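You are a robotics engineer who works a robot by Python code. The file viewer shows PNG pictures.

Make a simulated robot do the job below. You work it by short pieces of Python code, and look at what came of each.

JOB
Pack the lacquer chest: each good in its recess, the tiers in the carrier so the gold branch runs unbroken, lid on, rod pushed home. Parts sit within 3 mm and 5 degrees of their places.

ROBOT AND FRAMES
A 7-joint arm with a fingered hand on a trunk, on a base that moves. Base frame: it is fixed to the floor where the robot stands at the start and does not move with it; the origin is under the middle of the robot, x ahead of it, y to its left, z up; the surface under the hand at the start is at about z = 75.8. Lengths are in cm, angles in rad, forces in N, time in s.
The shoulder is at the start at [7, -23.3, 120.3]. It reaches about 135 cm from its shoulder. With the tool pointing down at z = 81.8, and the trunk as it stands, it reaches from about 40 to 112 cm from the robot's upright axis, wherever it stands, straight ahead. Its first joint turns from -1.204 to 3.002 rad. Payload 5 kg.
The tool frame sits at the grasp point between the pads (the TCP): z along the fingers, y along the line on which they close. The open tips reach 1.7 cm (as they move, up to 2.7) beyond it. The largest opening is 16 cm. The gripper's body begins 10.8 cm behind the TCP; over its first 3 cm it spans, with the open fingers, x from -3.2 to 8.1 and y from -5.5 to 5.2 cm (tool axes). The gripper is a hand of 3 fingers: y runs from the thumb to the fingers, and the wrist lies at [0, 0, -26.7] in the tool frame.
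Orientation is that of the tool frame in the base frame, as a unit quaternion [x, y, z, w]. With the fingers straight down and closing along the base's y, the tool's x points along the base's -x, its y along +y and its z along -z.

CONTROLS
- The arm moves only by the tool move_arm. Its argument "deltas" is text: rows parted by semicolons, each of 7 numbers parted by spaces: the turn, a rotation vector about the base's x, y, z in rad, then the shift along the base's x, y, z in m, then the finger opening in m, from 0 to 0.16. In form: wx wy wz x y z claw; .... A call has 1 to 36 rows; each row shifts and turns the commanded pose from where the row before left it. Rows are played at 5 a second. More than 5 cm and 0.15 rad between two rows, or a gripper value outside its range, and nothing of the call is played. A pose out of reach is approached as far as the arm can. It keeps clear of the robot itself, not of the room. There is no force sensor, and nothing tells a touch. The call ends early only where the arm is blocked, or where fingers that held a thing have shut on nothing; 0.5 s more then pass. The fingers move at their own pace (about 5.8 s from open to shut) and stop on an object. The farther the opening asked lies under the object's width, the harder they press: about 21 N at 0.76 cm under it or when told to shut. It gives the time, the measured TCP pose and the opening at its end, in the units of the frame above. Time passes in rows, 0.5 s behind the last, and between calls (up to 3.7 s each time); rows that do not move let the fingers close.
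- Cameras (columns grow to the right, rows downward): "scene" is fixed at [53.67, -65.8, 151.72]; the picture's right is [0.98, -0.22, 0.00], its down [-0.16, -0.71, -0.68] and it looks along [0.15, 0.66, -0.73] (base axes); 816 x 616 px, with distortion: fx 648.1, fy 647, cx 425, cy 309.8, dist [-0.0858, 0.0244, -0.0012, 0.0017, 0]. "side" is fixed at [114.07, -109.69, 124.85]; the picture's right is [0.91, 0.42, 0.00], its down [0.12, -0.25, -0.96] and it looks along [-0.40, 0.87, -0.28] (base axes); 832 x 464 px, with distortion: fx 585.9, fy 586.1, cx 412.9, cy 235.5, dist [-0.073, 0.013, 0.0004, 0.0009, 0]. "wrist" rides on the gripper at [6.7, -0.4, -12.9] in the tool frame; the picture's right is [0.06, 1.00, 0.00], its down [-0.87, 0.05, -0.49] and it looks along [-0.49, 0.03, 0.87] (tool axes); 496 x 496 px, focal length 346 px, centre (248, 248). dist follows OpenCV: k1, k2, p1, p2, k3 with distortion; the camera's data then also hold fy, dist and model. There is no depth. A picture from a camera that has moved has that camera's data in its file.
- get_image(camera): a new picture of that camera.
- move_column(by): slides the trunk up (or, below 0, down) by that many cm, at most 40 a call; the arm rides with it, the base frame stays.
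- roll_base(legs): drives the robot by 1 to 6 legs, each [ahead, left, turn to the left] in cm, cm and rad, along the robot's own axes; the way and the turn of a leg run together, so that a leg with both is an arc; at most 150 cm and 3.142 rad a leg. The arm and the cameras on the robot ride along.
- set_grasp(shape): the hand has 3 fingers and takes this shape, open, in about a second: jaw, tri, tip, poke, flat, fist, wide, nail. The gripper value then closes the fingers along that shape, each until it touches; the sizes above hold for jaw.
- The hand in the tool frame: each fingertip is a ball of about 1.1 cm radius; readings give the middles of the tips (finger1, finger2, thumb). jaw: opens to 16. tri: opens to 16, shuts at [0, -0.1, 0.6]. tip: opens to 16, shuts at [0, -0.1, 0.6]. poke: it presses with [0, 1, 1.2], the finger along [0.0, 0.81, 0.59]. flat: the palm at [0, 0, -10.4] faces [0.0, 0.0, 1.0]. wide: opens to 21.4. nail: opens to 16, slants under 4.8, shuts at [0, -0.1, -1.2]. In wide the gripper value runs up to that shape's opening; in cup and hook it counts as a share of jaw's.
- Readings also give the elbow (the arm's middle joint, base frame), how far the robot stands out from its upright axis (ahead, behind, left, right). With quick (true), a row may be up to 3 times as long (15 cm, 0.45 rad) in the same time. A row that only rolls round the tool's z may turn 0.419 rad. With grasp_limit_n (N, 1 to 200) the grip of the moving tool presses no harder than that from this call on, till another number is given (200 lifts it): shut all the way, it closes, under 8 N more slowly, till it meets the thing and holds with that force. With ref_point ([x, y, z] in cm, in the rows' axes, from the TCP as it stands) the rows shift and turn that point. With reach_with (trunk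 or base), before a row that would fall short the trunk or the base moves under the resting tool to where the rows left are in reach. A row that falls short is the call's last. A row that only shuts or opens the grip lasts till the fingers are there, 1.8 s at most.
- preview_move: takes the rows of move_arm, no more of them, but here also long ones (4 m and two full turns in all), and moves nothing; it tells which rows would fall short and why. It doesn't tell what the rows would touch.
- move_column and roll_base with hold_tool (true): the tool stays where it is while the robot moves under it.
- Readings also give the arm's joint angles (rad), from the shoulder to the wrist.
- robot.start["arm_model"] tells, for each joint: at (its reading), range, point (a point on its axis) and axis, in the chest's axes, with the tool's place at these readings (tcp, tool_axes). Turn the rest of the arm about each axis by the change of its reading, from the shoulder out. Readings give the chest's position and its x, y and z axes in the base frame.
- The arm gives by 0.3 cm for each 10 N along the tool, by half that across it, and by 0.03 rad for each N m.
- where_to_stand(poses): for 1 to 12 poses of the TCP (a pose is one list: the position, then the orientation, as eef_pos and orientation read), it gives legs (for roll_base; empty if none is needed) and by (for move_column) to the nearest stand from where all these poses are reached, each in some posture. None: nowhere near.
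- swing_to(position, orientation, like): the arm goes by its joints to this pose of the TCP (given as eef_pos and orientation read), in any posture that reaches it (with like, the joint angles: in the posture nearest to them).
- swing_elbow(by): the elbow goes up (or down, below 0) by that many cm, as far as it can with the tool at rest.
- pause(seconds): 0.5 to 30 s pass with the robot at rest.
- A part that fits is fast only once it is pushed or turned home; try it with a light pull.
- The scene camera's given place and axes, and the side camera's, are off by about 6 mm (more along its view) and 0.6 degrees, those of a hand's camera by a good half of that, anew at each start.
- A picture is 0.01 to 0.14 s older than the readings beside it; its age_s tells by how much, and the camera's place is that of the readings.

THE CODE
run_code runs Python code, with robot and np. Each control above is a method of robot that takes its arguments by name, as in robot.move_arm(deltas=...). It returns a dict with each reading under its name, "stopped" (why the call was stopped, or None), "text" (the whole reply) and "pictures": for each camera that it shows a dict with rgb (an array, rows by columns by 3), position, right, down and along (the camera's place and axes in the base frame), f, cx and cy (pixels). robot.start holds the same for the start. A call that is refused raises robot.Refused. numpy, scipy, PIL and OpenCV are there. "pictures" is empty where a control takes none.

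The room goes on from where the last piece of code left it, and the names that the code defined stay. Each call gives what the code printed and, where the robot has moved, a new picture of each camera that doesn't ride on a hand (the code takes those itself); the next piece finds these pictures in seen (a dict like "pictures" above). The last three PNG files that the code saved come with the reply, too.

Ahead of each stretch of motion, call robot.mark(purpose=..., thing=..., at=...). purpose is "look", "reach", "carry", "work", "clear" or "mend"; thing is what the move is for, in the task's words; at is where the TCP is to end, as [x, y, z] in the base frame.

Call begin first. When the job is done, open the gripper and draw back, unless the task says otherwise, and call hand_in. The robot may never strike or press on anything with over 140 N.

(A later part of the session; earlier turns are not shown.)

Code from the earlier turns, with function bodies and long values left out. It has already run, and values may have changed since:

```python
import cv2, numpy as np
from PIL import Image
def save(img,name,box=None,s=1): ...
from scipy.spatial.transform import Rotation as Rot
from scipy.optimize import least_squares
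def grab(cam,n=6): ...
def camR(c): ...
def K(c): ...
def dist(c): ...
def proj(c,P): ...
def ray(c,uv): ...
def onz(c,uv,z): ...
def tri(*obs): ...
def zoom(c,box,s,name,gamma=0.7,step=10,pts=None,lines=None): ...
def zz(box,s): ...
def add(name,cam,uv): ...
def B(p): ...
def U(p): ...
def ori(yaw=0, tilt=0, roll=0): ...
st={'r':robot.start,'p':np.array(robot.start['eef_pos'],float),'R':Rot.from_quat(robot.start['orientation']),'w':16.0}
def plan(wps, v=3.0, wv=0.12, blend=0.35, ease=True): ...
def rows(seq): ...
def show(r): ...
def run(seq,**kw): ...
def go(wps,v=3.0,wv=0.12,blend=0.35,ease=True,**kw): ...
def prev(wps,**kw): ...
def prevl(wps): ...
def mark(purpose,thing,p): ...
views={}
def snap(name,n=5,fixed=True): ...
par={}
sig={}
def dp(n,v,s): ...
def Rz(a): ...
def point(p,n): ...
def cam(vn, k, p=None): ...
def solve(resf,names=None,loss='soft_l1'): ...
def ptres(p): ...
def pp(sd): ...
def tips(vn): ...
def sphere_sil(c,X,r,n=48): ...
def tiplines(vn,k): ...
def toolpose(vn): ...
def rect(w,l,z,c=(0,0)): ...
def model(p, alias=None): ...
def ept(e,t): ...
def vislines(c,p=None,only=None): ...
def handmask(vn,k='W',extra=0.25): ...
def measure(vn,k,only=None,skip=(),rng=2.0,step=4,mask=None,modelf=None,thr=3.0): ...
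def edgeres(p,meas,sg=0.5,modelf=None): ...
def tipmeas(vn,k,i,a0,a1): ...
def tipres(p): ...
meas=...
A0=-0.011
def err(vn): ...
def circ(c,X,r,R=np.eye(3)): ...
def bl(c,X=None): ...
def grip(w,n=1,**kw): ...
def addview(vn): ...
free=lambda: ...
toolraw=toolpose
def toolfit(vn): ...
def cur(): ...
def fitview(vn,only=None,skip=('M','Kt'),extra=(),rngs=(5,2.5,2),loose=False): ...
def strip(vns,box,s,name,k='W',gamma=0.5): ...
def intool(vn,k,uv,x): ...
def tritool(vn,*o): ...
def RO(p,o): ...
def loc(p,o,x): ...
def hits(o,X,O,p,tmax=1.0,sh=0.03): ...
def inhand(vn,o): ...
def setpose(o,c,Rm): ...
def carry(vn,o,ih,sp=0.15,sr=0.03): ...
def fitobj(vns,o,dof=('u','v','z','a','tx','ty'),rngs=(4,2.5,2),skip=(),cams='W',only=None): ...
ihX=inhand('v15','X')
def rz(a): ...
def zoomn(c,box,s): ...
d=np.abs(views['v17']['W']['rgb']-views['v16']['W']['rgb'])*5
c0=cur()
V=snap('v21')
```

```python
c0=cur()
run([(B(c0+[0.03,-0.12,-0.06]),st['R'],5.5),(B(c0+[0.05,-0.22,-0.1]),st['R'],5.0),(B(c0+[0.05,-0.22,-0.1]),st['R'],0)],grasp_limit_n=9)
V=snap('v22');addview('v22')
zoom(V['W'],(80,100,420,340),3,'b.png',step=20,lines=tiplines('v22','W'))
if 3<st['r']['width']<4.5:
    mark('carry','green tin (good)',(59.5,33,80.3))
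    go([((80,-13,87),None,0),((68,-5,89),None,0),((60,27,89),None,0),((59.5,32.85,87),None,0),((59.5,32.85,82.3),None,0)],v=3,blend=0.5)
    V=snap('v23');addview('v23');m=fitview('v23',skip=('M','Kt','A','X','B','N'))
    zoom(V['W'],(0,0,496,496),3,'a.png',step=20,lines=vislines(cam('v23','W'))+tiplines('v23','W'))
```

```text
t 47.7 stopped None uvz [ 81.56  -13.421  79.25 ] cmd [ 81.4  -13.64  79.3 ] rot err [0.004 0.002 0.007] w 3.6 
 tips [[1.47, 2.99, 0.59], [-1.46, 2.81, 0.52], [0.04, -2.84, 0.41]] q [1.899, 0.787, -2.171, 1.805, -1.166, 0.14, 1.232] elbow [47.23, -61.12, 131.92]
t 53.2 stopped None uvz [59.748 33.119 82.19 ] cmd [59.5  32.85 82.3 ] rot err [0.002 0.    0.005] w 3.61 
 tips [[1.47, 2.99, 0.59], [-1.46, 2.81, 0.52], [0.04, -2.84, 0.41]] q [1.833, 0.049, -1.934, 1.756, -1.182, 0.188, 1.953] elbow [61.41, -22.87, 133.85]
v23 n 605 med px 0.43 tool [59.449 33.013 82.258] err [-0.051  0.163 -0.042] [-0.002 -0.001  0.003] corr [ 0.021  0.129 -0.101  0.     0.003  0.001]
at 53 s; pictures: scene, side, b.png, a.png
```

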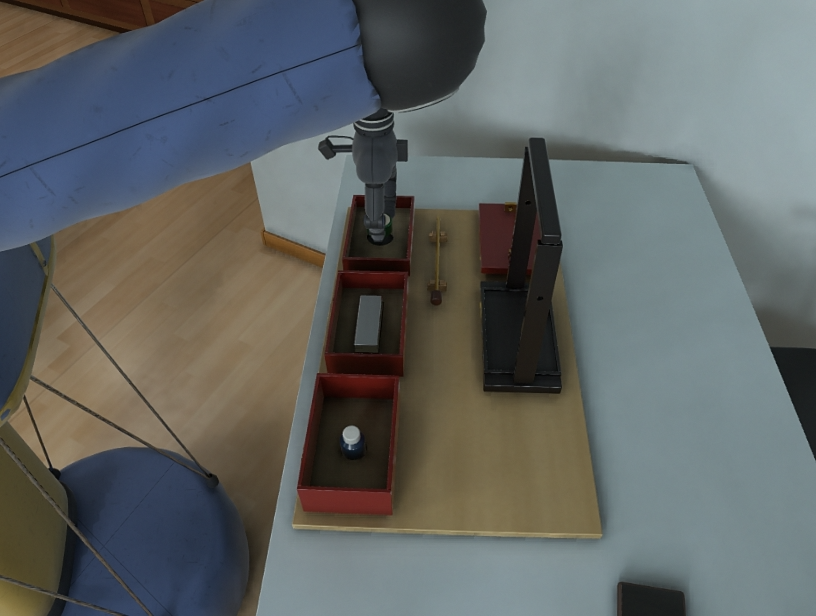

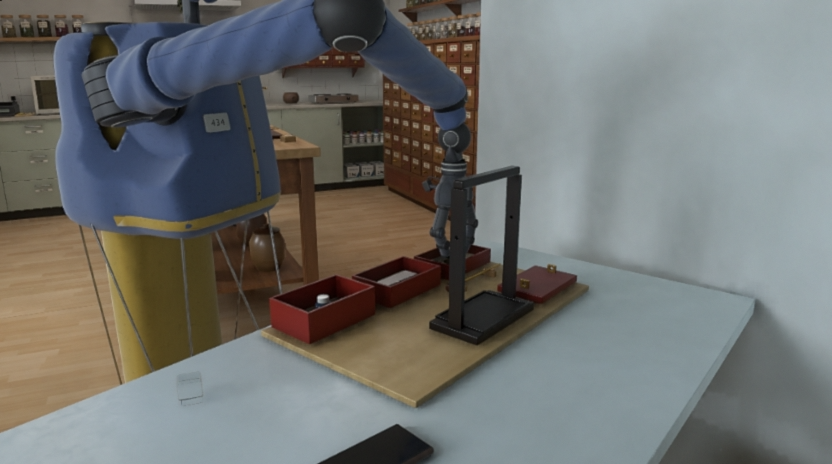

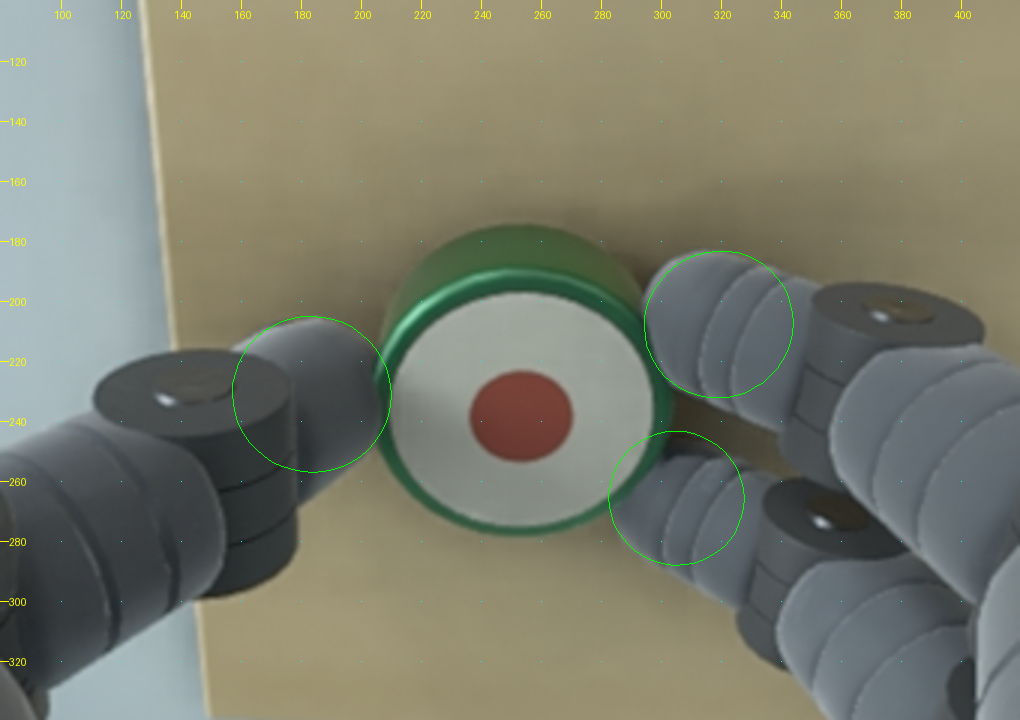

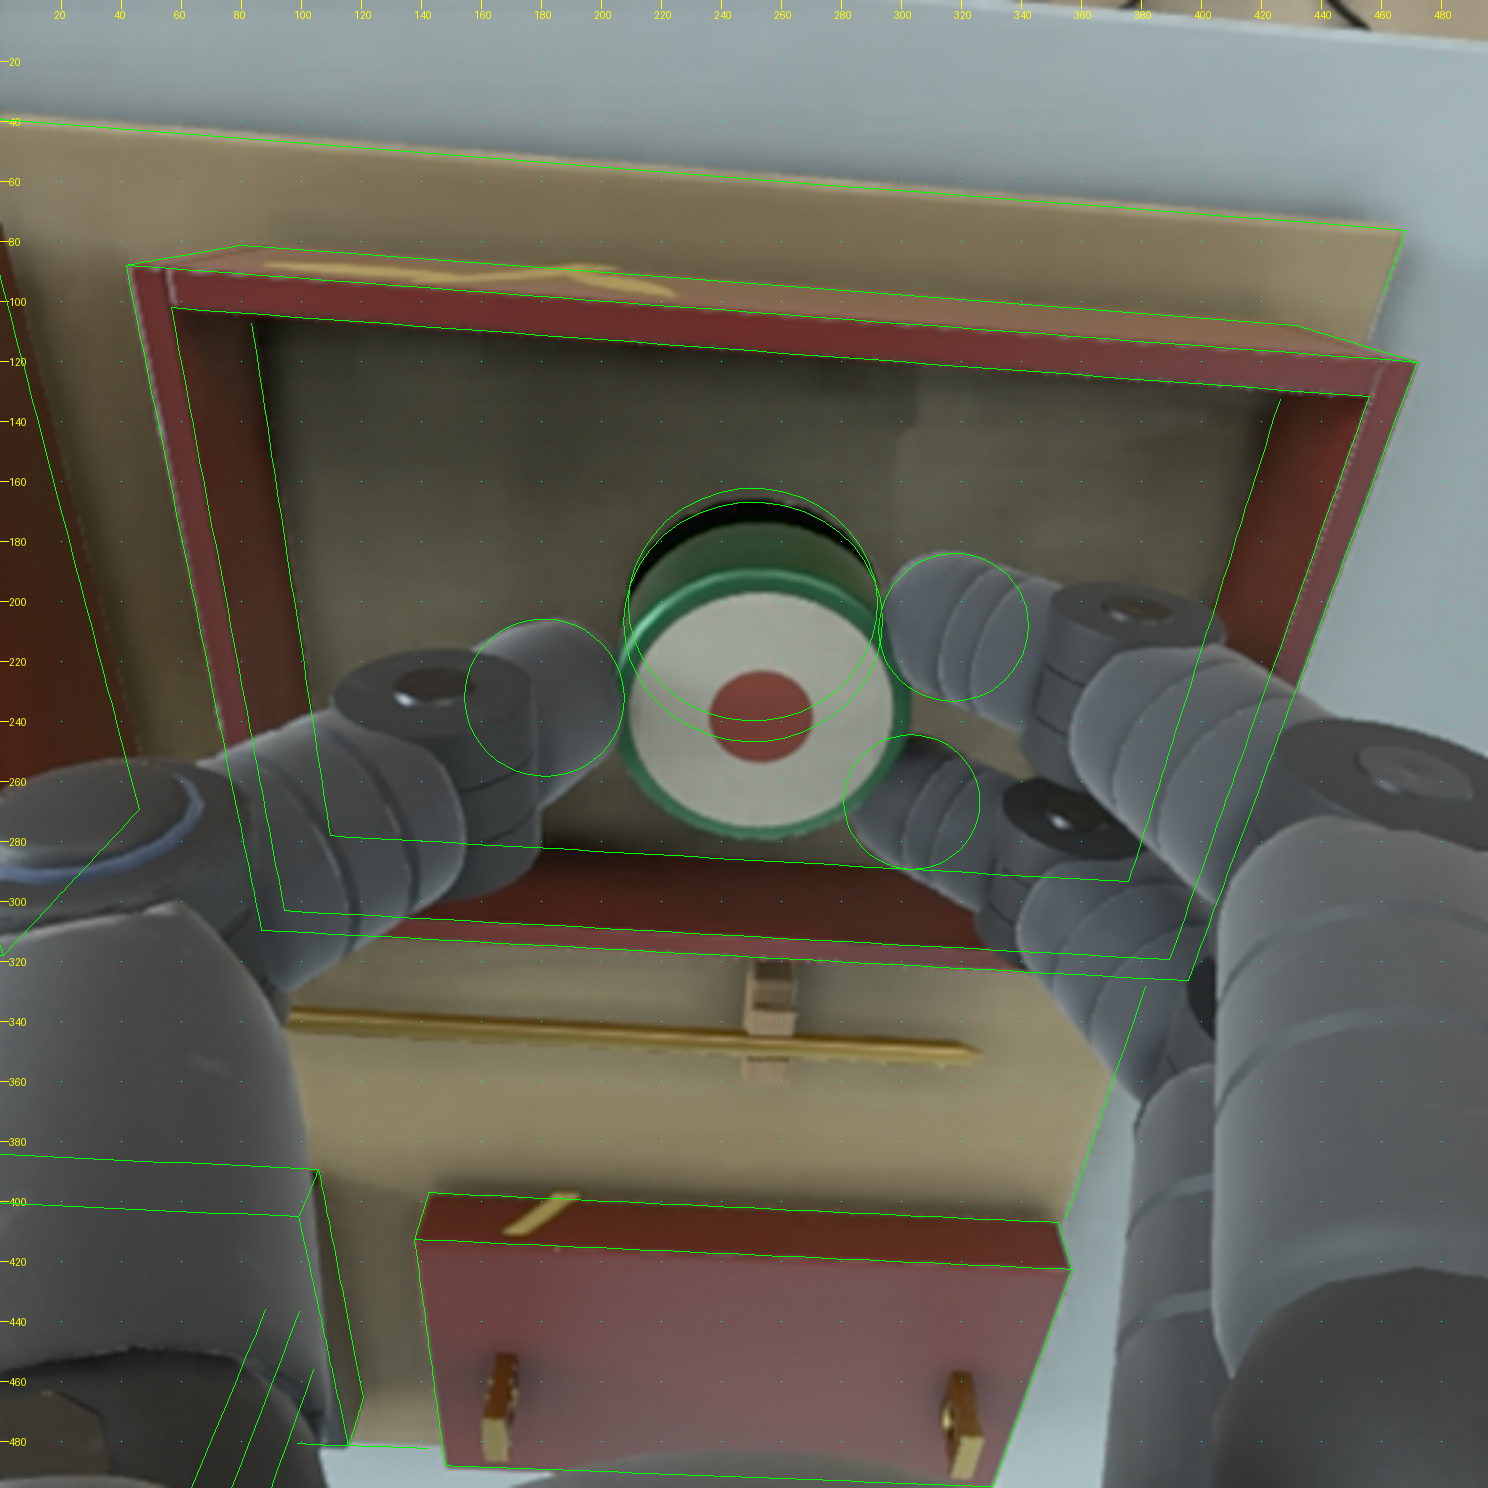

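```python
def disc(m,c,r): m=m.copy();cv2.circle(m,c,r,1,-1);return m
Xin={n:par['X'+n] for n in('u','v','z','a','tx','ty')}
for vn in('v15','v16'):
    carry(vn,'X',ihX);meas[(vn,'W')]=measure(vn,'W',skip=('M','Kt','A','X')+(('Br','Bf') if vn=='v16' else ()))
mk=disc(disc(handmask('v23'),(253,232),52),(252,215),43)
meas[('v23','W')]=measure('v23','W',skip=('M','Kt','A','X','B','N','Cf'),mask=mk)
meas[('v5','W')]=[m for m in meas[('v5','W')] if m[0][:2] not in('Ar','Af')]+measure('v5','W',only=['Ar'],mask=disc(disc(handmask('v5'),(251,214),33),(253,245),40))
for n,v in dict(u=74.109,v=-8.85,z=0,a=-0.009,tx=0,ty=0).items(): par['X'+n]=v;sig['X'+n]=(v,5 if n in 'uv' else 0.2 if n=='a' else 1e-4)
meas[('v13','W')]=measure('v13','W',skip=('M','Kt','A'));meas[('v14','W')]=measure('v14','W',skip=('M','Kt','A','X'));meas[('v21','W')]=measure('v21','W',only=['N'])
for o in 'ABC': par[o+'ru']=par[o+'rv']=0
use=['v0','v1','v2','v3','v5','v13','v14','v15','v16','v21','v23']
import re
names=[n for n in free() if (not re.match(r'v\d',n) or n[:-2] in use) and not re.match(r'[ABCLX](z|tx|ty|ru|rv)$',n)]
sd,s=solve(lambda p:np.concatenate([edgeres(p,meas,0.7),ptres(p),tipres(p)]),names)
pp({k:v for k,v in sd.items() if k[0]!='v'})
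for vn in use: p,R=toolfit(vn);print(vn,p-U(views[vn]['cmd'][0]),p-U(views[vn]['r']['eef_pos']),p-toolraw(vn)[0])
par0=dict(par);sig0=dict(sig)
for n,v in Xin.items(): par['X'+n]=v
p,R=toolfit('v23');par['Nu'],par['Nv'],par['Nh']=p[0]-0.05,p[1]+0.25,p[2]-0.1-par['z0']
for n in('Nu','Nv','Nh'): sig[n]=(par[n],1)
fitobj('v23','N',('u','v','h'));print('foot height',par['Nh']-par0['Nh'],'recess',par['Cu'],par['Cv'],par['ins'])
```

```text
Sp0=0.513(0.077)  Sr0=0.006(0.001)  Sp1=0.252(0.063)  Sr1=-0.008(0.001)  Sp2=-1.251(0.071)  Sr2=-0.003(0.001)  Dp0=0.270(0.126)  Dr0=0.004(0.001)  Dp1=0.080(0.099)  Dr1=0.003(0.001)  Dp2=-0.050(0.111)  Dr2=-0.002(0.001)  Wp0=0.025(0.043)  Wr0=0.001(0.001)  Wp1=-0.192(0.039)  Wr1=-0.001(0.001)  Wp2=-0.551(0.045)  Wr2=0.005(0.001)  Au=58.832(0.034)  Av=-8.572(0.035)  Aa=-0.010(0.001)  Ah=5.969(0.014)  Bu=59.310(0.024)  Bv=12.287(0.036)  Ba=-0.012(0.001)  Bh=4.547(0.012)  Cu=59.524(0.025)  Cv=33.142(0.043)  Ca=-0.011(0.001)  Ch=3.573(0.013)  Lu=82.287(0.027)  Lv=34.022(0.046)  La=-0.011(0.002)  Lh=1.347(0.011)  Ku=81.799(0.022)  Kv=12.272(0.038)  Ka=-0.012(0.001)  Kh=1.402(0.053)  Xu=74.083(0.031)  Xv=-8.860(0.036)  Xa=-0.011(0.002)  Xh=2.410(0.017)  Mu=71.283(0.042)  Mv=12.097(0.059)  Ma=-0.011(0.001)  Mh=0.800(2.000)  z0=77.094(0.051)  foot=0.373(0.014)  TW=10.914(0.010)  TL=16.928(0.015)  KL=20.595(0.028)  XW=3.348(0.008)  XL=9.928(0.016)  MW=37.775(0.078)  ML=61.776(0.103)  Nu=81.354(0.035)  Nv=-13.210(0.038)  Nh=2.161(0.021)  Ou=83.563(0.069)  Ov=-4.950(0.073)  Oh=4.650(0.079)  hz=18.814(0.053)  Pin=8.821(0.009)  Pout=9.748(0.011)  Ru=69.491(0.052)  Rv=38.909(0.079)  Rz=1.615(0.110)  wt=0.483(0.002)  ins=1.563(0.015)  flo=0.720(0.029)  rA=1.671(0.007)  rC=2.297(0.008)  RW=3.541(0.012)  RL=10.118(0.032)  PW=2.803(0.010)  Ph=27.485(0.049)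  lip=0.450(0.300)  Nr=2.200(0.300)  Nl=1.910(0.004)  Nd=0.753(0.004)  Or=1.500(0.300)  Oc=1.100(0.300)  Ob=3.200(0.300)  BW=2.057(0.024)  BH=1.385(0.043)  rf=0.974(0.019)
v0 [-0.103 -0.215  0.092] [-0.103 -0.215  0.092] [-0.025 -0.047  0.001]
v1 [ 0.036 -0.281  0.231] [-0.126 -0.312  0.041] [ 0.078 -0.117  0.018]
v2 [-0.061 -0.027  0.16 ] [ 0.006 -0.052  0.18 ] [0.066 0.001 0.022]
v3 [-0.029 -0.025 -0.016] [-0.03  -0.077  0.074] [0.002 0.06  0.006]
v5 [-0.294  0.047  0.038] [-0.046 -0.102  0.098] [-0.065 -0.026  0.105]
v13 [-0.096  0.006  0.002] [-0.072 -0.133  0.082] [ 0.037  0.011 -0.058]
v14 [ 0.126  0.103 -0.002] [-0.036  0.    -0.022] [-0.001  0.192  0.037]
v15 [0.082 0.058 0.003] [-0.113 -0.125  0.043] [ 0.008  0.073 -0.062]
v16 [-0.004 -0.044  0.011] [-0.137 -0.121 -0.099] [-0.15  -0.067 -0.072]
v21 [-0.028  0.224  0.074] [-0.152  0.009 -0.066] [-0.042  0.067  0.07 ]
v23 [-0.026  0.071  0.008] [-0.274 -0.199  0.118] [ 0.016 -0.001 -0.05 ]
N n 65 med 0.07 Nu=59.369(0.020)  Nv=33.231(0.007)  Nh=5.201(0.038)
foot height 3.0390417024190186 recess 59.523936699855795 33.141579651006126 1.5627003635918022
at 53 s; pictures: none, as the robot has not moved
```

```python
p,R=toolfit('v23');nt=(np.array([par['Nu'],par['Nv'],par['z0']+par['Nh']])-p)@R
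def tinview(vn):
    V=snap(vn);addview(vn);m=fitview(vn,skip=('M','Kt','A','X','B','N','Cf','Cr'))
    p,R=toolfit(vn);q=p+R@nt;par['Nu'],par['Nv'],par['Nh']=q[0],q[1],q[2]-par['z0'];print('rigid',q-[par['Cu'],par['Cv'],par['z0']+par0['Nh']])
    fitobj(vn,'N',('u','v','h'));return V
go([(cur()+[0.15,-0.09,-1.25],None,0)],v=0.6)
V=tinview('v24')
zoom(V['W'],(190,155,320,290),8,'b.png',gamma=0.5)
```

```text
t 54.5 stopped None uvz [59.812 32.95  81.04 ] cmd [59.65 32.76 81.05] rot err [0.002 0.    0.005] w 3.61 
 tips [[1.47, 2.99, 0.59], [-1.46, 2.81, 0.52], [0.04, -2.84, 0.41]] q [1.817, 0.047, -1.943, 1.747, -1.176, 0.175, 1.946] elbow [62.08, -22.49, 132.88]
v24 n 571 med px 0.28 tool [59.566 32.866 81.124] err [-0.084  0.106  0.074] [-0.001  0.     0.003] corr [-0.141 -0.011  0.108 -0.002  0.002  0.   ]
rigid [-0.062  0.035  1.855]
N n 65 med 0.08 Nu=59.463(0.020)  Nv=33.176(0.007)  Nh=4.014(0.038)
at 55 s; pictures: scene, side, b.png
```

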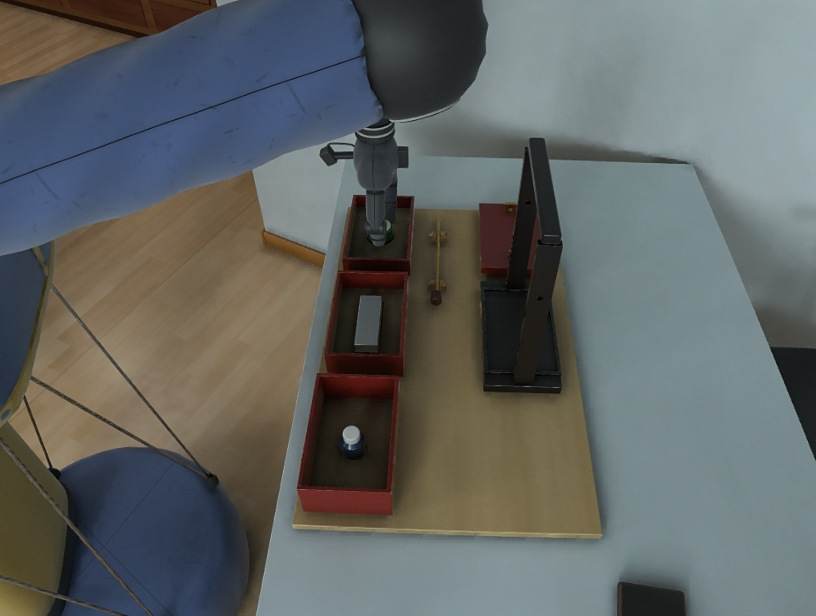

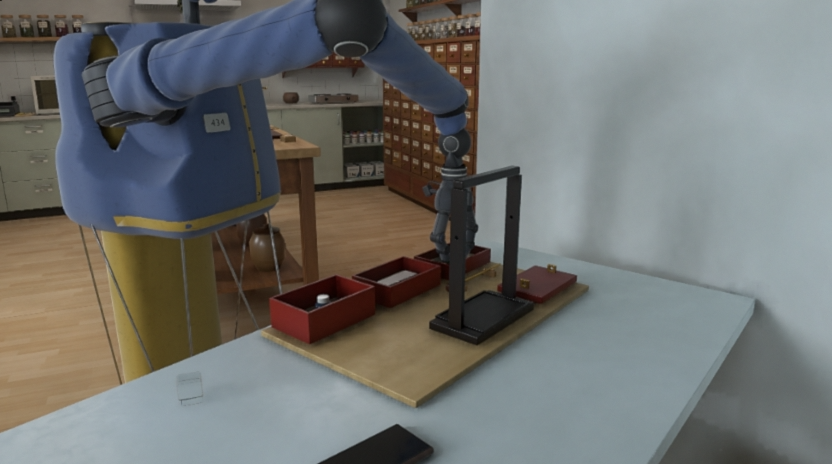

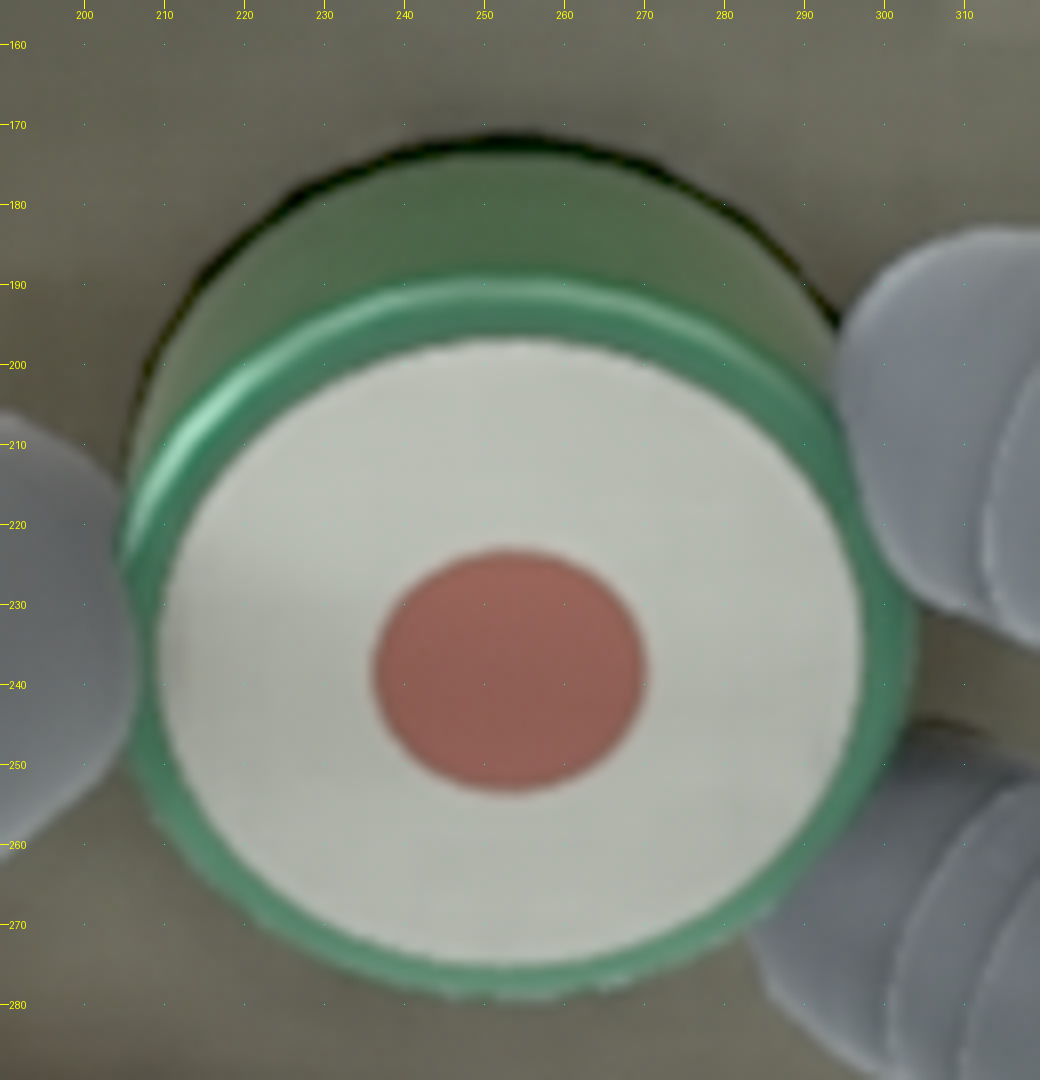

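```python
c0=cur()
run([(B(c0+d),st['R'],0) for d in ([0.03,-0.02,-0.1],[0.03,-0.02,-0.3],[0.03,-0.02,-0.55],[0.03,-0.02,-0.85])])
V=tinview('v25')
zoom(V['W'],(190,155,320,290),6,'b.png',gamma=0.5)
```

```text
t 55.8 stopped None uvz [59.812 33.032 80.43 ] cmd [59.68 32.74 80.2 ] rot err [0.    0.    0.005] w 3.61 
 tips [[1.47, 2.99, 0.59], [-1.46, 2.81, 0.52], [0.04, -2.84, 0.41]] q [1.808, 0.045, -1.946, 1.744, -1.175, 0.168, 1.944] elbow [61.93, -22.35, 131.97]
v25 n 566 med px 0.28 tool [59.62  32.866 80.499] err [-0.06   0.126  0.299] [-0.002  0.     0.003] corr [ 0.02   0.106 -0.05  -0.     0.001  0.001]
rigid [-0.008  0.035  1.229]
N n 68 med 0.09 Nu=59.530(0.019)  Nv=33.177(0.006)  Nh=3.379(0.037)
at 56 s; pictures: scene, side, b.png
```

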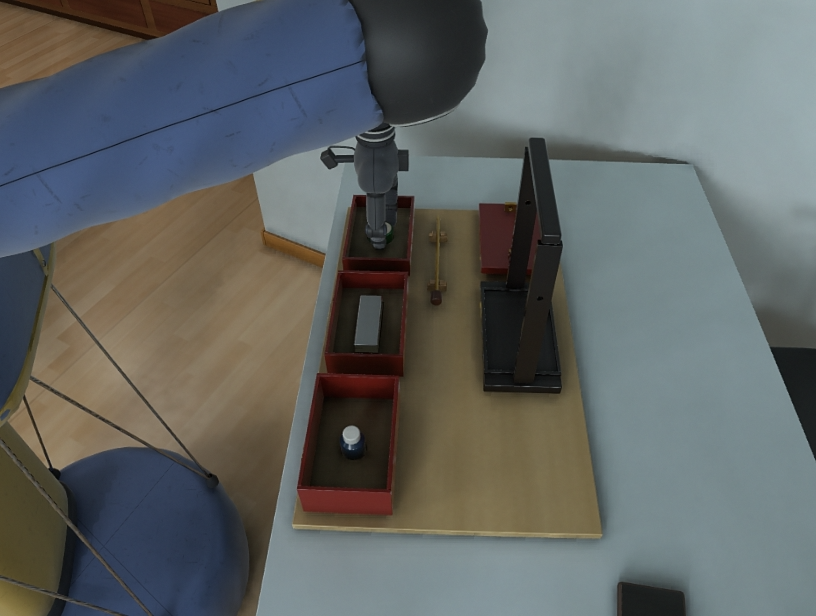

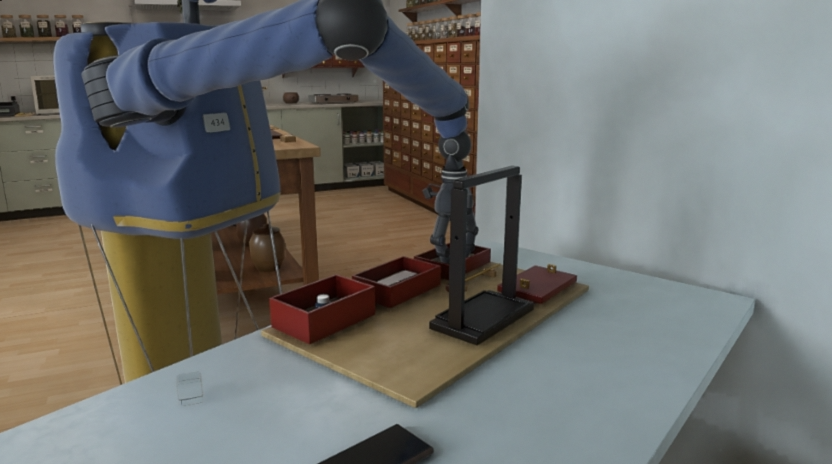

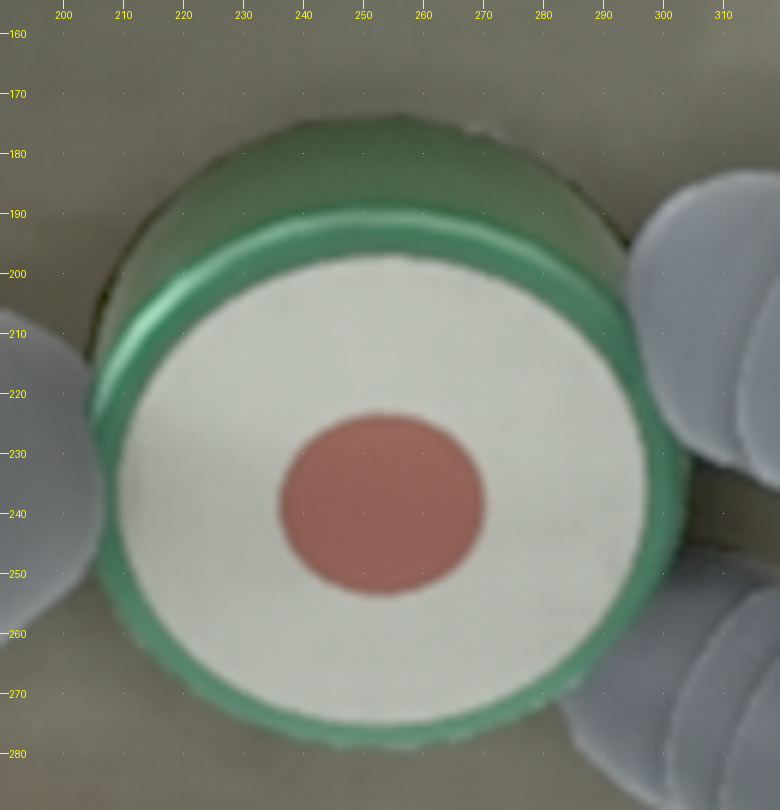

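```python
c0=cur()
mark('clear','green tin (good)',(59.6,32.8,80.2))
run([(B(c0+[0,0,-0.2]),st['R'],0),(B(c0+[0,0,-0.2]),st['R'],0),(B(c0+[0,0,-0.2]),st['R'],5.0)])
V=tinview('v26')
zoom(V['W'],(170,155,340,290),6,'b.png',gamma=0.5)
for th in (0.5,0.6,0.7):
    print(th);prevl([((58,30,88),ori(A0,0.1),5),((55.5,12.5,88),ori(A0,th),5),((55.5,12.5,81),ori(A0,th),5),((66,12.3,85),ori(A0,th),5),((77.7,12.3,83),ori(A0,th),5),((66,5,92),ori(A0,th),5),((55,-8.6,82.5),ori(A0,th),5),((66,12.3,92),ori(A0,th),5),((77.7,12.3,89),ori(A0,th),5),((55.5,33,80),ori(A0,th),5),((77.7,12.3,93),ori(A0,th),5),((78.5,34,79),ori(A0,0.3),5)])
```

```text
t 57.6 stopped None uvz [59.807 33.01  80.38 ] cmd [59.68 32.74 80.  ] rot err [ 0.004 -0.002  0.005] w 5.47 
 tips [[1.51, 3.68, 0.6], [-1.53, 3.67, 0.53], [-0.07, -3.9, 0.41]] q [1.806, 0.045, -1.946, 1.742, -1.173, 0.166, 1.943] elbow [61.93, -22.35, 131.97]
v26 n 582 med px 0.28 tool [59.655 32.917 80.468] err [-0.025  0.177  0.468] [ 0.001 -0.     0.003] corr [-0.159 -0.001  0.165 -0.001  0.002 -0.   ]
rigid [0.027 0.086 1.2  ]
N n 87 med 0.07 Nu=59.536(0.016)  Nv=33.231(0.005)  Nh=2.882(0.030)
0.5
would fall short: row 7, 8 (row 7: joint 4 at its end (1 is at the shoulder); short by 9.5 cm and 0.0 rad; another posture of the arm reaches the last pose; with reach_with the robot looks for a place from which the rows are in reach)
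fingertips at the last pose, as now bent (base frame): [[84.3, 17.8, 78.0], [87.1, 17.0, 78.9], [83.7, 10.1, 78.6]]
0.6
would fall short: row 7, 8 (row 7: joint 4 at its end (1 is at the shoulder); short by 11.9 cm and 0.0 rad; another posture of the arm reaches the last pose; with reach_with the robot looks for a place from which the rows are in reach)
fingertips at the last pose, as now bent (base frame): [[84.3, 17.8, 78.0], [87.1, 17.0, 78.9], [83.7, 10.1, 78.6]]
0.7
would fall short: row 7, 8 (row 7: joint 4 at its end (1 is at the shoulder); short by 13.9 cm and 0.0 rad; another posture of the arm reaches the last pose; with reach_with the robot looks for a place from which the rows are in reach)
fingertips at the last pose, as now bent (base frame): [[84.3, 17.8, 78.0], [87.1, 17.0, 78.9], [83.7, 10.1, 78.6]]
at 58 s; pictures: scene, side, b.png
```

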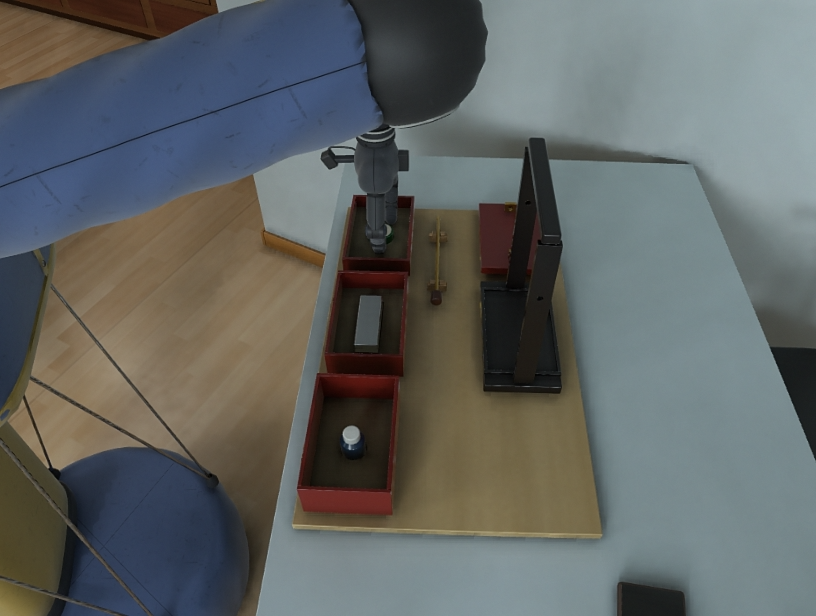

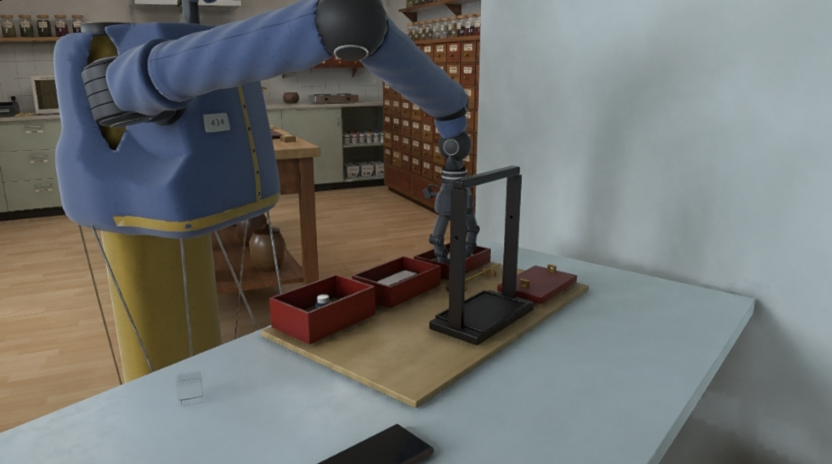

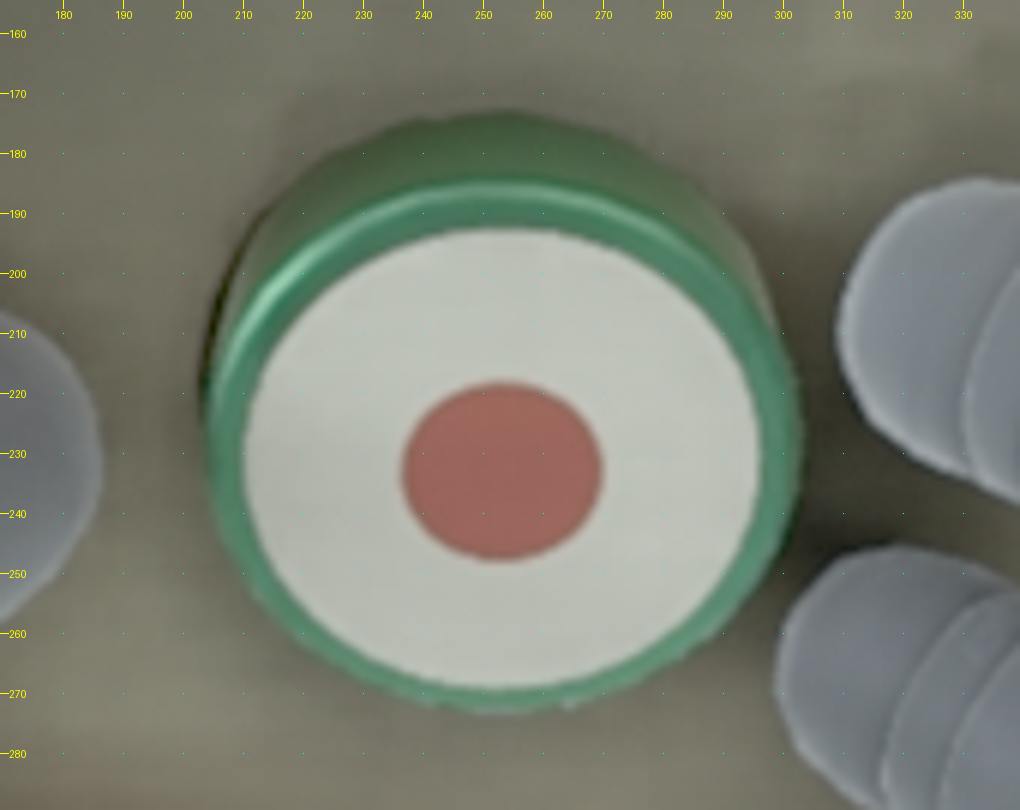

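```python
AM=robot.start['arm_model']
def fk(q):
    T=np.eye(4);pts=[]
    for i in range(7):
        a=np.array(AM['axis'][i]);p=np.array(AM['point'][i]);pts.append(T[:3,:3]@p+T[:3,3]);R=Rot.from_rotvec(a/np.linalg.norm(a)*(q[i]-AM['at'][i])).as_matrix()
        M=np.eye(4);M[:3,:3]=R;M[:3,3]=p-R@p;T=T@M
    return T[:3,:3]@AM['tcp']+T[:3,3],T[:3,:3]@np.array(AM['tool_axes']).T,pts
lim=np.array(AM['range']);CH=np.array([0.62,-0.3,120.2])
def ik(p,R,q0,sh=(0,0,0)):
    tgt=B(p)-CH-sh;mid=lim.mean(1);hw=(lim[:,1]-lim[:,0])/2
    def F(q):
        a,b,_=fk(q);return np.concatenate([a-tgt,30*Rot.from_matrix(b@R.as_matrix().T).as_rotvec(),0.3*((q-mid)/hw)**3,0.05*(q-q0)])
    s=least_squares(F,np.clip(q0,lim[:,0]+.01,lim[:,1]-.01),bounds=(lim[:,0],lim[:,1]));return s.x,np.linalg.norm(s.fun[:6]),fk(s.x)[2][3]+CH+sh
th=0.62
poses=[((55.5,12.5,88),ori(A0,th)),((55.5,12.5,81),ori(A0,th)),((77.7,12.3,83),ori(A0,th)),((55,-8.6,89),ori(A0,th)),((55,-8.6,82.5),ori(A0,th)),((77.7,12.3,89),ori(A0,th)),((55.5,33,80),ori(A0,th)),((77.7,12.3,93),ori(A0,th)),((78.5,34,79),ori(A0,0.3)),((69.3,18,80),ori(np.pi/2)),((81.8,-19,97),ori(np.pi/2)),((81.8,0,97),ori(np.pi/2))]
for sh in [(0,0,30),(-20,8,0),(-18,10,10)]:
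    print(sh);q=np.array(st['r']['joint angles'])
    for p,R in poses:
        q,e,el=ik(p,R,q,np.array(sh));print(p,q,round(e,2),el.round(0))
    prevl([(np.array(p)-U(sh),R,5) for p,R in poses])
```

```text
(0, 0, 30)
(55.5, 12.5, 88) [ 1.546 -0.103 -2.435  2.072 -1.349 -0.809  2.612] 0.01 [ 63. -15. 146.]
(55.5, 12.5, 81) [ 1.384 -0.027 -2.4    1.943 -1.36  -0.923  2.482] 0.01 [ 62. -19. 137.]
(77.7, 12.3, 83) [ 1.033  0.465 -1.616  1.676 -1.104 -1.103  1.255] 0.0 [ 52. -45. 124.]
(55, -8.6, 89) [ 0.185  0.878 -0.944  2.331 -0.555 -1.509  0.376] 0.0 [ 16. -65. 113.]
(55, -8.6, 82.5) [ 0.799  0.889 -1.737  2.214 -0.615 -1.426  0.919] 0.01 [ 34. -65. 123.]
(77.7, 12.3, 89) [ 0.405  0.368 -0.742  1.817 -0.591 -1.515  0.031] 0.0 [ 31. -41. 103.]
(55.5, 33, 80) [ 0.57   0.158 -1.392  1.677 -0.304 -1.66   0.344] 0.0 [ 38. -29. 104.]
(77.7, 12.3, 93) [ 0.369  0.339 -0.703  1.883 -0.282 -1.585 -0.316] 0.0 [ 29. -40. 101.]
(78.5, 34, 79) [ 0.559 -0.057 -0.669  1.191 -0.675 -1.461  0.007] 0.0 [ 39. -18. 105.]
(69.3, 18, 80) [ 0.224 -0.158 -0.205  1.566 -0.391 -1.842 -2.28 ] 0.0 [ 23. -14.  97.]
(81.8, -19, 97) [ 0.315  0.012  0.283  1.797 -0.181 -2.007 -3.002] 3.91 [ 28. -25.  98.]
(81.8, 0, 97) [ 0.369 -0.019 -0.042  1.718 -0.001 -2.007 -2.847] 3.11 [ 31. -22.  99.]
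every row is in reach
fingertips at the last pose, as now bent (base frame): [[75.5, -20.5, 66.4], [76.2, -17.6, 66.4], [83.2, -20.9, 66.6]]
(-20, 8, 0)
(55.5, 12.5, 88) [ 2.027  0.336 -2.205  2.103 -1.177 -0.428  1.965] 0.0 [ 36. -31. 142.]
(55.5, 12.5, 81) [ 1.896  0.334 -2.208  2.062 -1.181 -0.541  1.954] 0.0 [ 39. -31. 136.]
(77.7, 12.3, 83) [ 1.705  0.467 -1.939  1.568 -1.117 -0.478  1.328] 0.0 [ 38. -38. 126.]
(55, -8.6, 89) [ 2.013  0.845 -2.167  2.301 -1.228 -0.564  1.646] 0.0 [ 24. -55. 136.]
(55, -8.6, 82.5) [ 1.85   0.858 -2.124  2.263 -1.206 -0.685  1.604] 0.0 [ 25. -56. 129.]
(77.7, 12.3, 89) [ 1.814  0.459 -1.984  1.594 -1.137 -0.392  1.37 ] 0.0 [ 38. -37. 132.]
(55.5, 33, 80) [ 1.837 -0.009 -2.135  1.722 -1.212 -0.386  1.993] 0.0 [ 42. -12. 133.]
(77.7, 12.3, 93) [ 1.888  0.449 -2.018  1.605 -1.141 -0.33   1.391] 0.0 [ 37. -37. 135.]
(78.5, 34, 79) [ 1.638 -0.01  -1.971  0.869 -1.183  0.036  1.187] 0.0 [ 43. -11. 123.]
(69.3, 18, 80) [ 1.795  0.255 -2.135  1.289 -1.138  0.351 -0.275] 0.0 [ 41. -26. 131.]
(81.8, -19, 97) [ 2.033  0.572 -2.356  1.113 -1.275  0.575 -0.851] 0.0 [ 32. -44. 140.]
(81.8, 0, 97) [ 1.991  0.336 -2.334  1.047 -1.23   0.648 -0.654] 0.0 [ 37. -31. 140.]
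every row is in reach
fingertips at the last pose, as now bent (base frame): [[95.5, -28.5, 96.4], [96.2, -25.6, 96.4], [103.2, -28.9, 96.6]]
(-18, 10, 10)
(55.5, 12.5, 88) [ 1.847  0.367 -2.221  2.096 -1.188 -0.614  1.964] 0.0 [ 41. -31. 143.]
(55.5, 12.5, 81) [ 1.693  0.387 -2.186  2.027 -1.191 -0.727  1.905] 0.0 [ 42. -32. 135.]
(77.7, 12.3, 83) [ 1.491  0.531 -1.808  1.56  -1.08  -0.649  1.21 ] 0.0 [ 39. -39. 126.]
(55, -8.6, 89) [ 1.731  0.935 -2.062  2.275 -1.203 -0.77   1.535] 0.01 [ 25. -57. 135.]
(55, -8.6, 82.5) [ 1.506  0.962 -1.931  2.211 -1.152 -0.882  1.413] 0.01 [ 24. -57. 127.]
(77.7, 12.3, 89) [ 1.62   0.524 -1.884  1.607 -1.116 -0.563  1.295] 0.0 [ 39. -38. 132.]
(55.5, 33, 80) [ 1.659  0.027 -2.132  1.702 -1.229 -0.559  1.976] 0.0 [ 45. -12. 134.]
(77.7, 12.3, 93) [ 1.714  0.514 -1.947  1.633 -1.121 -0.495  1.344] 0.0 [ 39. -38. 136.]
(78.5, 34, 79) [ 1.491  0.048 -1.865  0.896 -1.159 -0.145  1.135] 0.0 [ 45. -13. 125.]
(69.3, 18, 80) [ 1.648  0.306 -2.074  1.295 -1.126  0.202 -0.308] 0.0 [ 44. -27. 133.]
(81.8, -19, 97) [ 1.9    0.669 -2.241  1.172 -1.243  0.416 -0.838] 0.0 [ 33. -46. 143.]
(81.8, 0, 97) [ 1.872  0.432 -2.227  1.129 -1.204  0.472 -0.63 ] 0.0 [ 40. -34. 144.]
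every row is in reach
fingertips at the last pose, as now bent (base frame): [[93.5, -30.5, 86.4], [94.2, -27.6, 86.4], [101.2, -30.9, 86.6]]
at 58 s; pictures: scene, side
```

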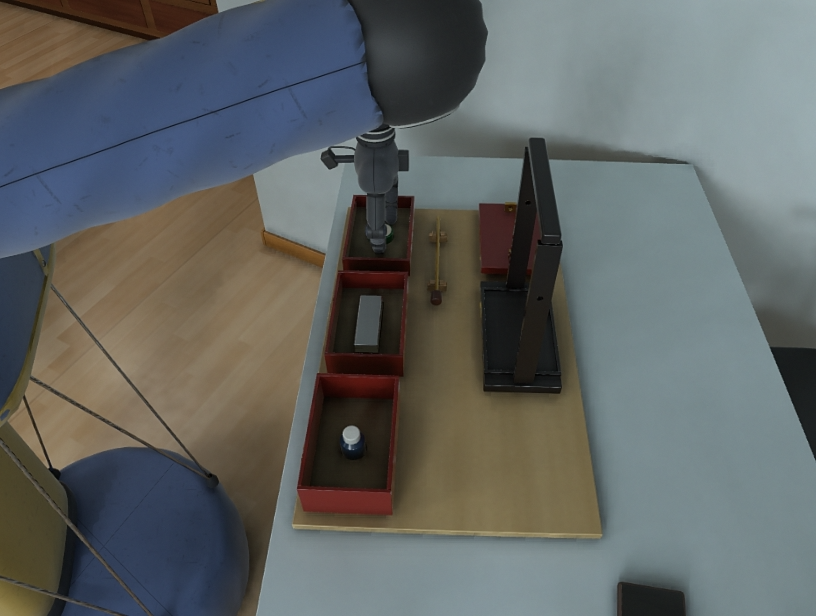

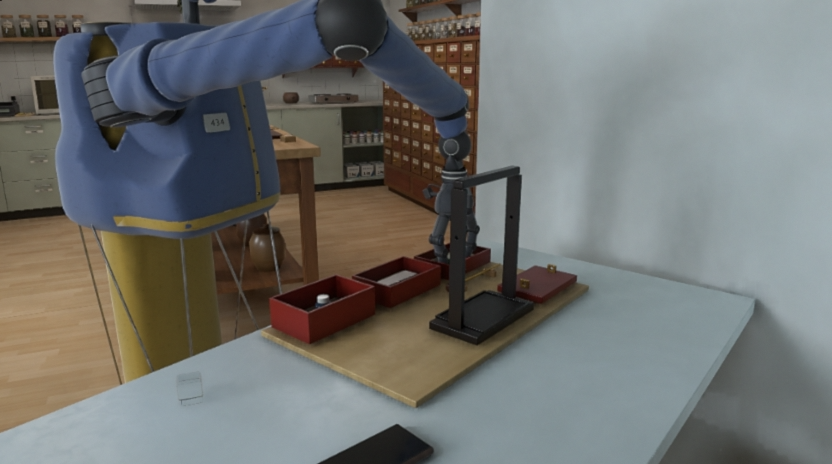

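```python
mark('clear','green tin (good)',(58.5,31.5,89))
go([((59.65,32.7,85),None,5.6),((58.5,31.5,89),None,7)],v=2.5)
V=snap('v27');addview('v27');m=fitview('v27',skip=('M','Kt','A','X','B','N','Cf','Cr'))
mark('reach','bottom tier (with the box)',(55.5,12.6,81))
r=robot.roll_base(legs=[[-20,6,0]],hold_tool=True);print(r['text']);st['r']=r;show(r)
```

```text
t 59.4 stopped None uvz [58.31 31.59 89.06] cmd [58.5 31.5 89. ] rot err [ 0.004 -0.002  0.005] w 6.87 
 tips [[1.41, 4.51, 0.65], [-1.54, 4.53, 0.64], [-0.01, -4.64, 0.53]] q [1.908, 0.089, -1.868, 1.822, -1.232, 0.253, 1.984] elbow [60.57, -24.71, 137.91]
v27 n 642 med px 0.21 tool [58.323 31.411 89.05 ] err [-0.177 -0.089  0.05 ] [ 0.002 -0.001  0.004] corr [-0.042 -0.    -0.097 -0.001 -0.001  0.001]
clock: 64.1
eef_pos: [64.83, 16.22, 88.92]
orientation: [0.129, 0.992, 0.001, 0.0]
width: 6.91
shape: jaw
fingertips: [[1.41, 4.51, 0.65], [-1.54, 4.53, 0.64], [-0.01, -4.64, 0.53]]
joint angles: [1.897, 0.084, -2.016, 1.384, -1.218, 0.389, 1.555]
elbow: [41.21, -18.41, 136.9]
trunk travel left (down, up): [-59.3, 34.7]
robot x, y, heading: [-19.57, 6.22, 0.002]
stands out: [90.2, 28.0, 28.0, 34.0]
chest position: [-18.78, 6.02, 120.22]
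chest axes: [[1.0, -0.0015, -0.0055], [0.0016, 1.0, 0.0015], [0.0055, -0.0015, 1.0]]
t 64.1 stopped None uvz [58.865 31.637 88.92 ] cmd [58.5 31.5 89. ] rot err [0.002 0.    0.001] w 6.91 
 tips [[1.41, 4.51, 0.65], [-1.54, 4.53, 0.64], [-0.01, -4.64, 0.53]] q [1.897, 0.084, -2.016, 1.384, -1.218, 0.389, 1.555] elbow [41.21, -18.41, 136.9]
at 64 s; pictures: scene, side
```

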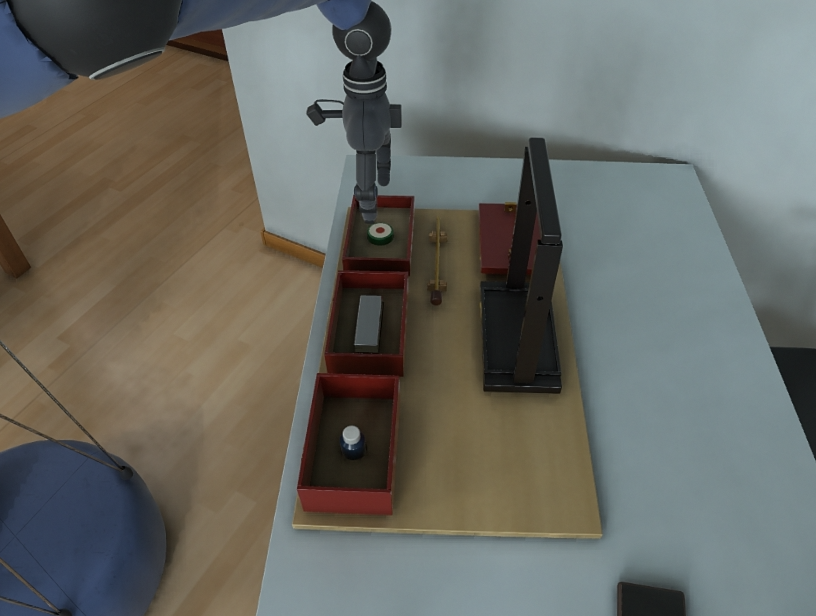

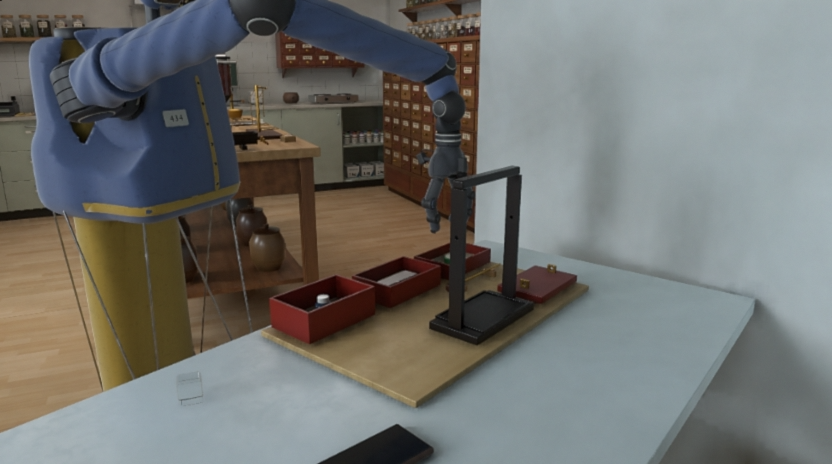

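```python
r=robot.set_grasp(shape='wide');st['r']=r;st['w']=21.4;print(r['text'])
V=snap('v28');addview('v28')
for k in range(3): sig[f'v28p{k}']=(0,0.3)
for o in 'AB':
    for n in 'uva': sig[o+n]=(par[o+n],1)
    fitobj('v28',o,('u','v','a'),rngs=(5,3,2),cams='SD',skip=(o+'r',o+'f'))
m=fitview('v28',skip=('M','Kt','A','X','B','N','Cf','Cr'),rngs=(7,4,2))
zoom(V['W'],(0,0,496,496),2.5,'a.png',step=20,lines=vislines(cam('v28','W'))+tiplines('v28','W'))
zoom(V['D'],(390,130,500,260),8,'b.png',lines=tiplines('v28','D'))
```

```text
clock: 65.0
eef_pos: [64.81, 16.23, 88.96]
orientation: [0.129, 0.992, 0.001, 0.0]
width: 17.88
shape: wide
fingertips: [[1.46, 11.35, -0.85], [-1.49, 11.64, -1.02], [-0.03, -11.65, -1.22]]
joint angles: [1.899, 0.084, -2.014, 1.386, -1.218, 0.389, 1.557]
elbow: [41.17, -18.58, 136.93]
trunk travel left (down, up): [-59.3, 34.7]
robot x, y, heading: [-19.55, 6.21, 0.002]
stands out: [90.2, 28.0, 28.0, 34.0]
chest position: [-18.78, 6.01, 120.22]
chest axes: [[1.0, -0.0015, -0.0054], [0.0015, 1.0, 0.0015], [0.0054, -0.0015, 1.0]]
A n 432 med 0.26 Au=58.877(0.007)  Av=-8.563(0.010)  Aa=-0.010(0.001)
B n 320 med 0.31 Bu=59.256(0.011)  Bv=12.563(0.017)  Ba=0.001(0.002)
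v28 n 818 med px 0.18 tool [58.723 31.524 89.054] err [0.223 0.024 0.054] [ 0.    -0.001  0.003] corr [-0.115 -0.021 -0.029 -0.002 -0.     0.002]
at 65 s; pictures: scene, side, a.png, b.png
```

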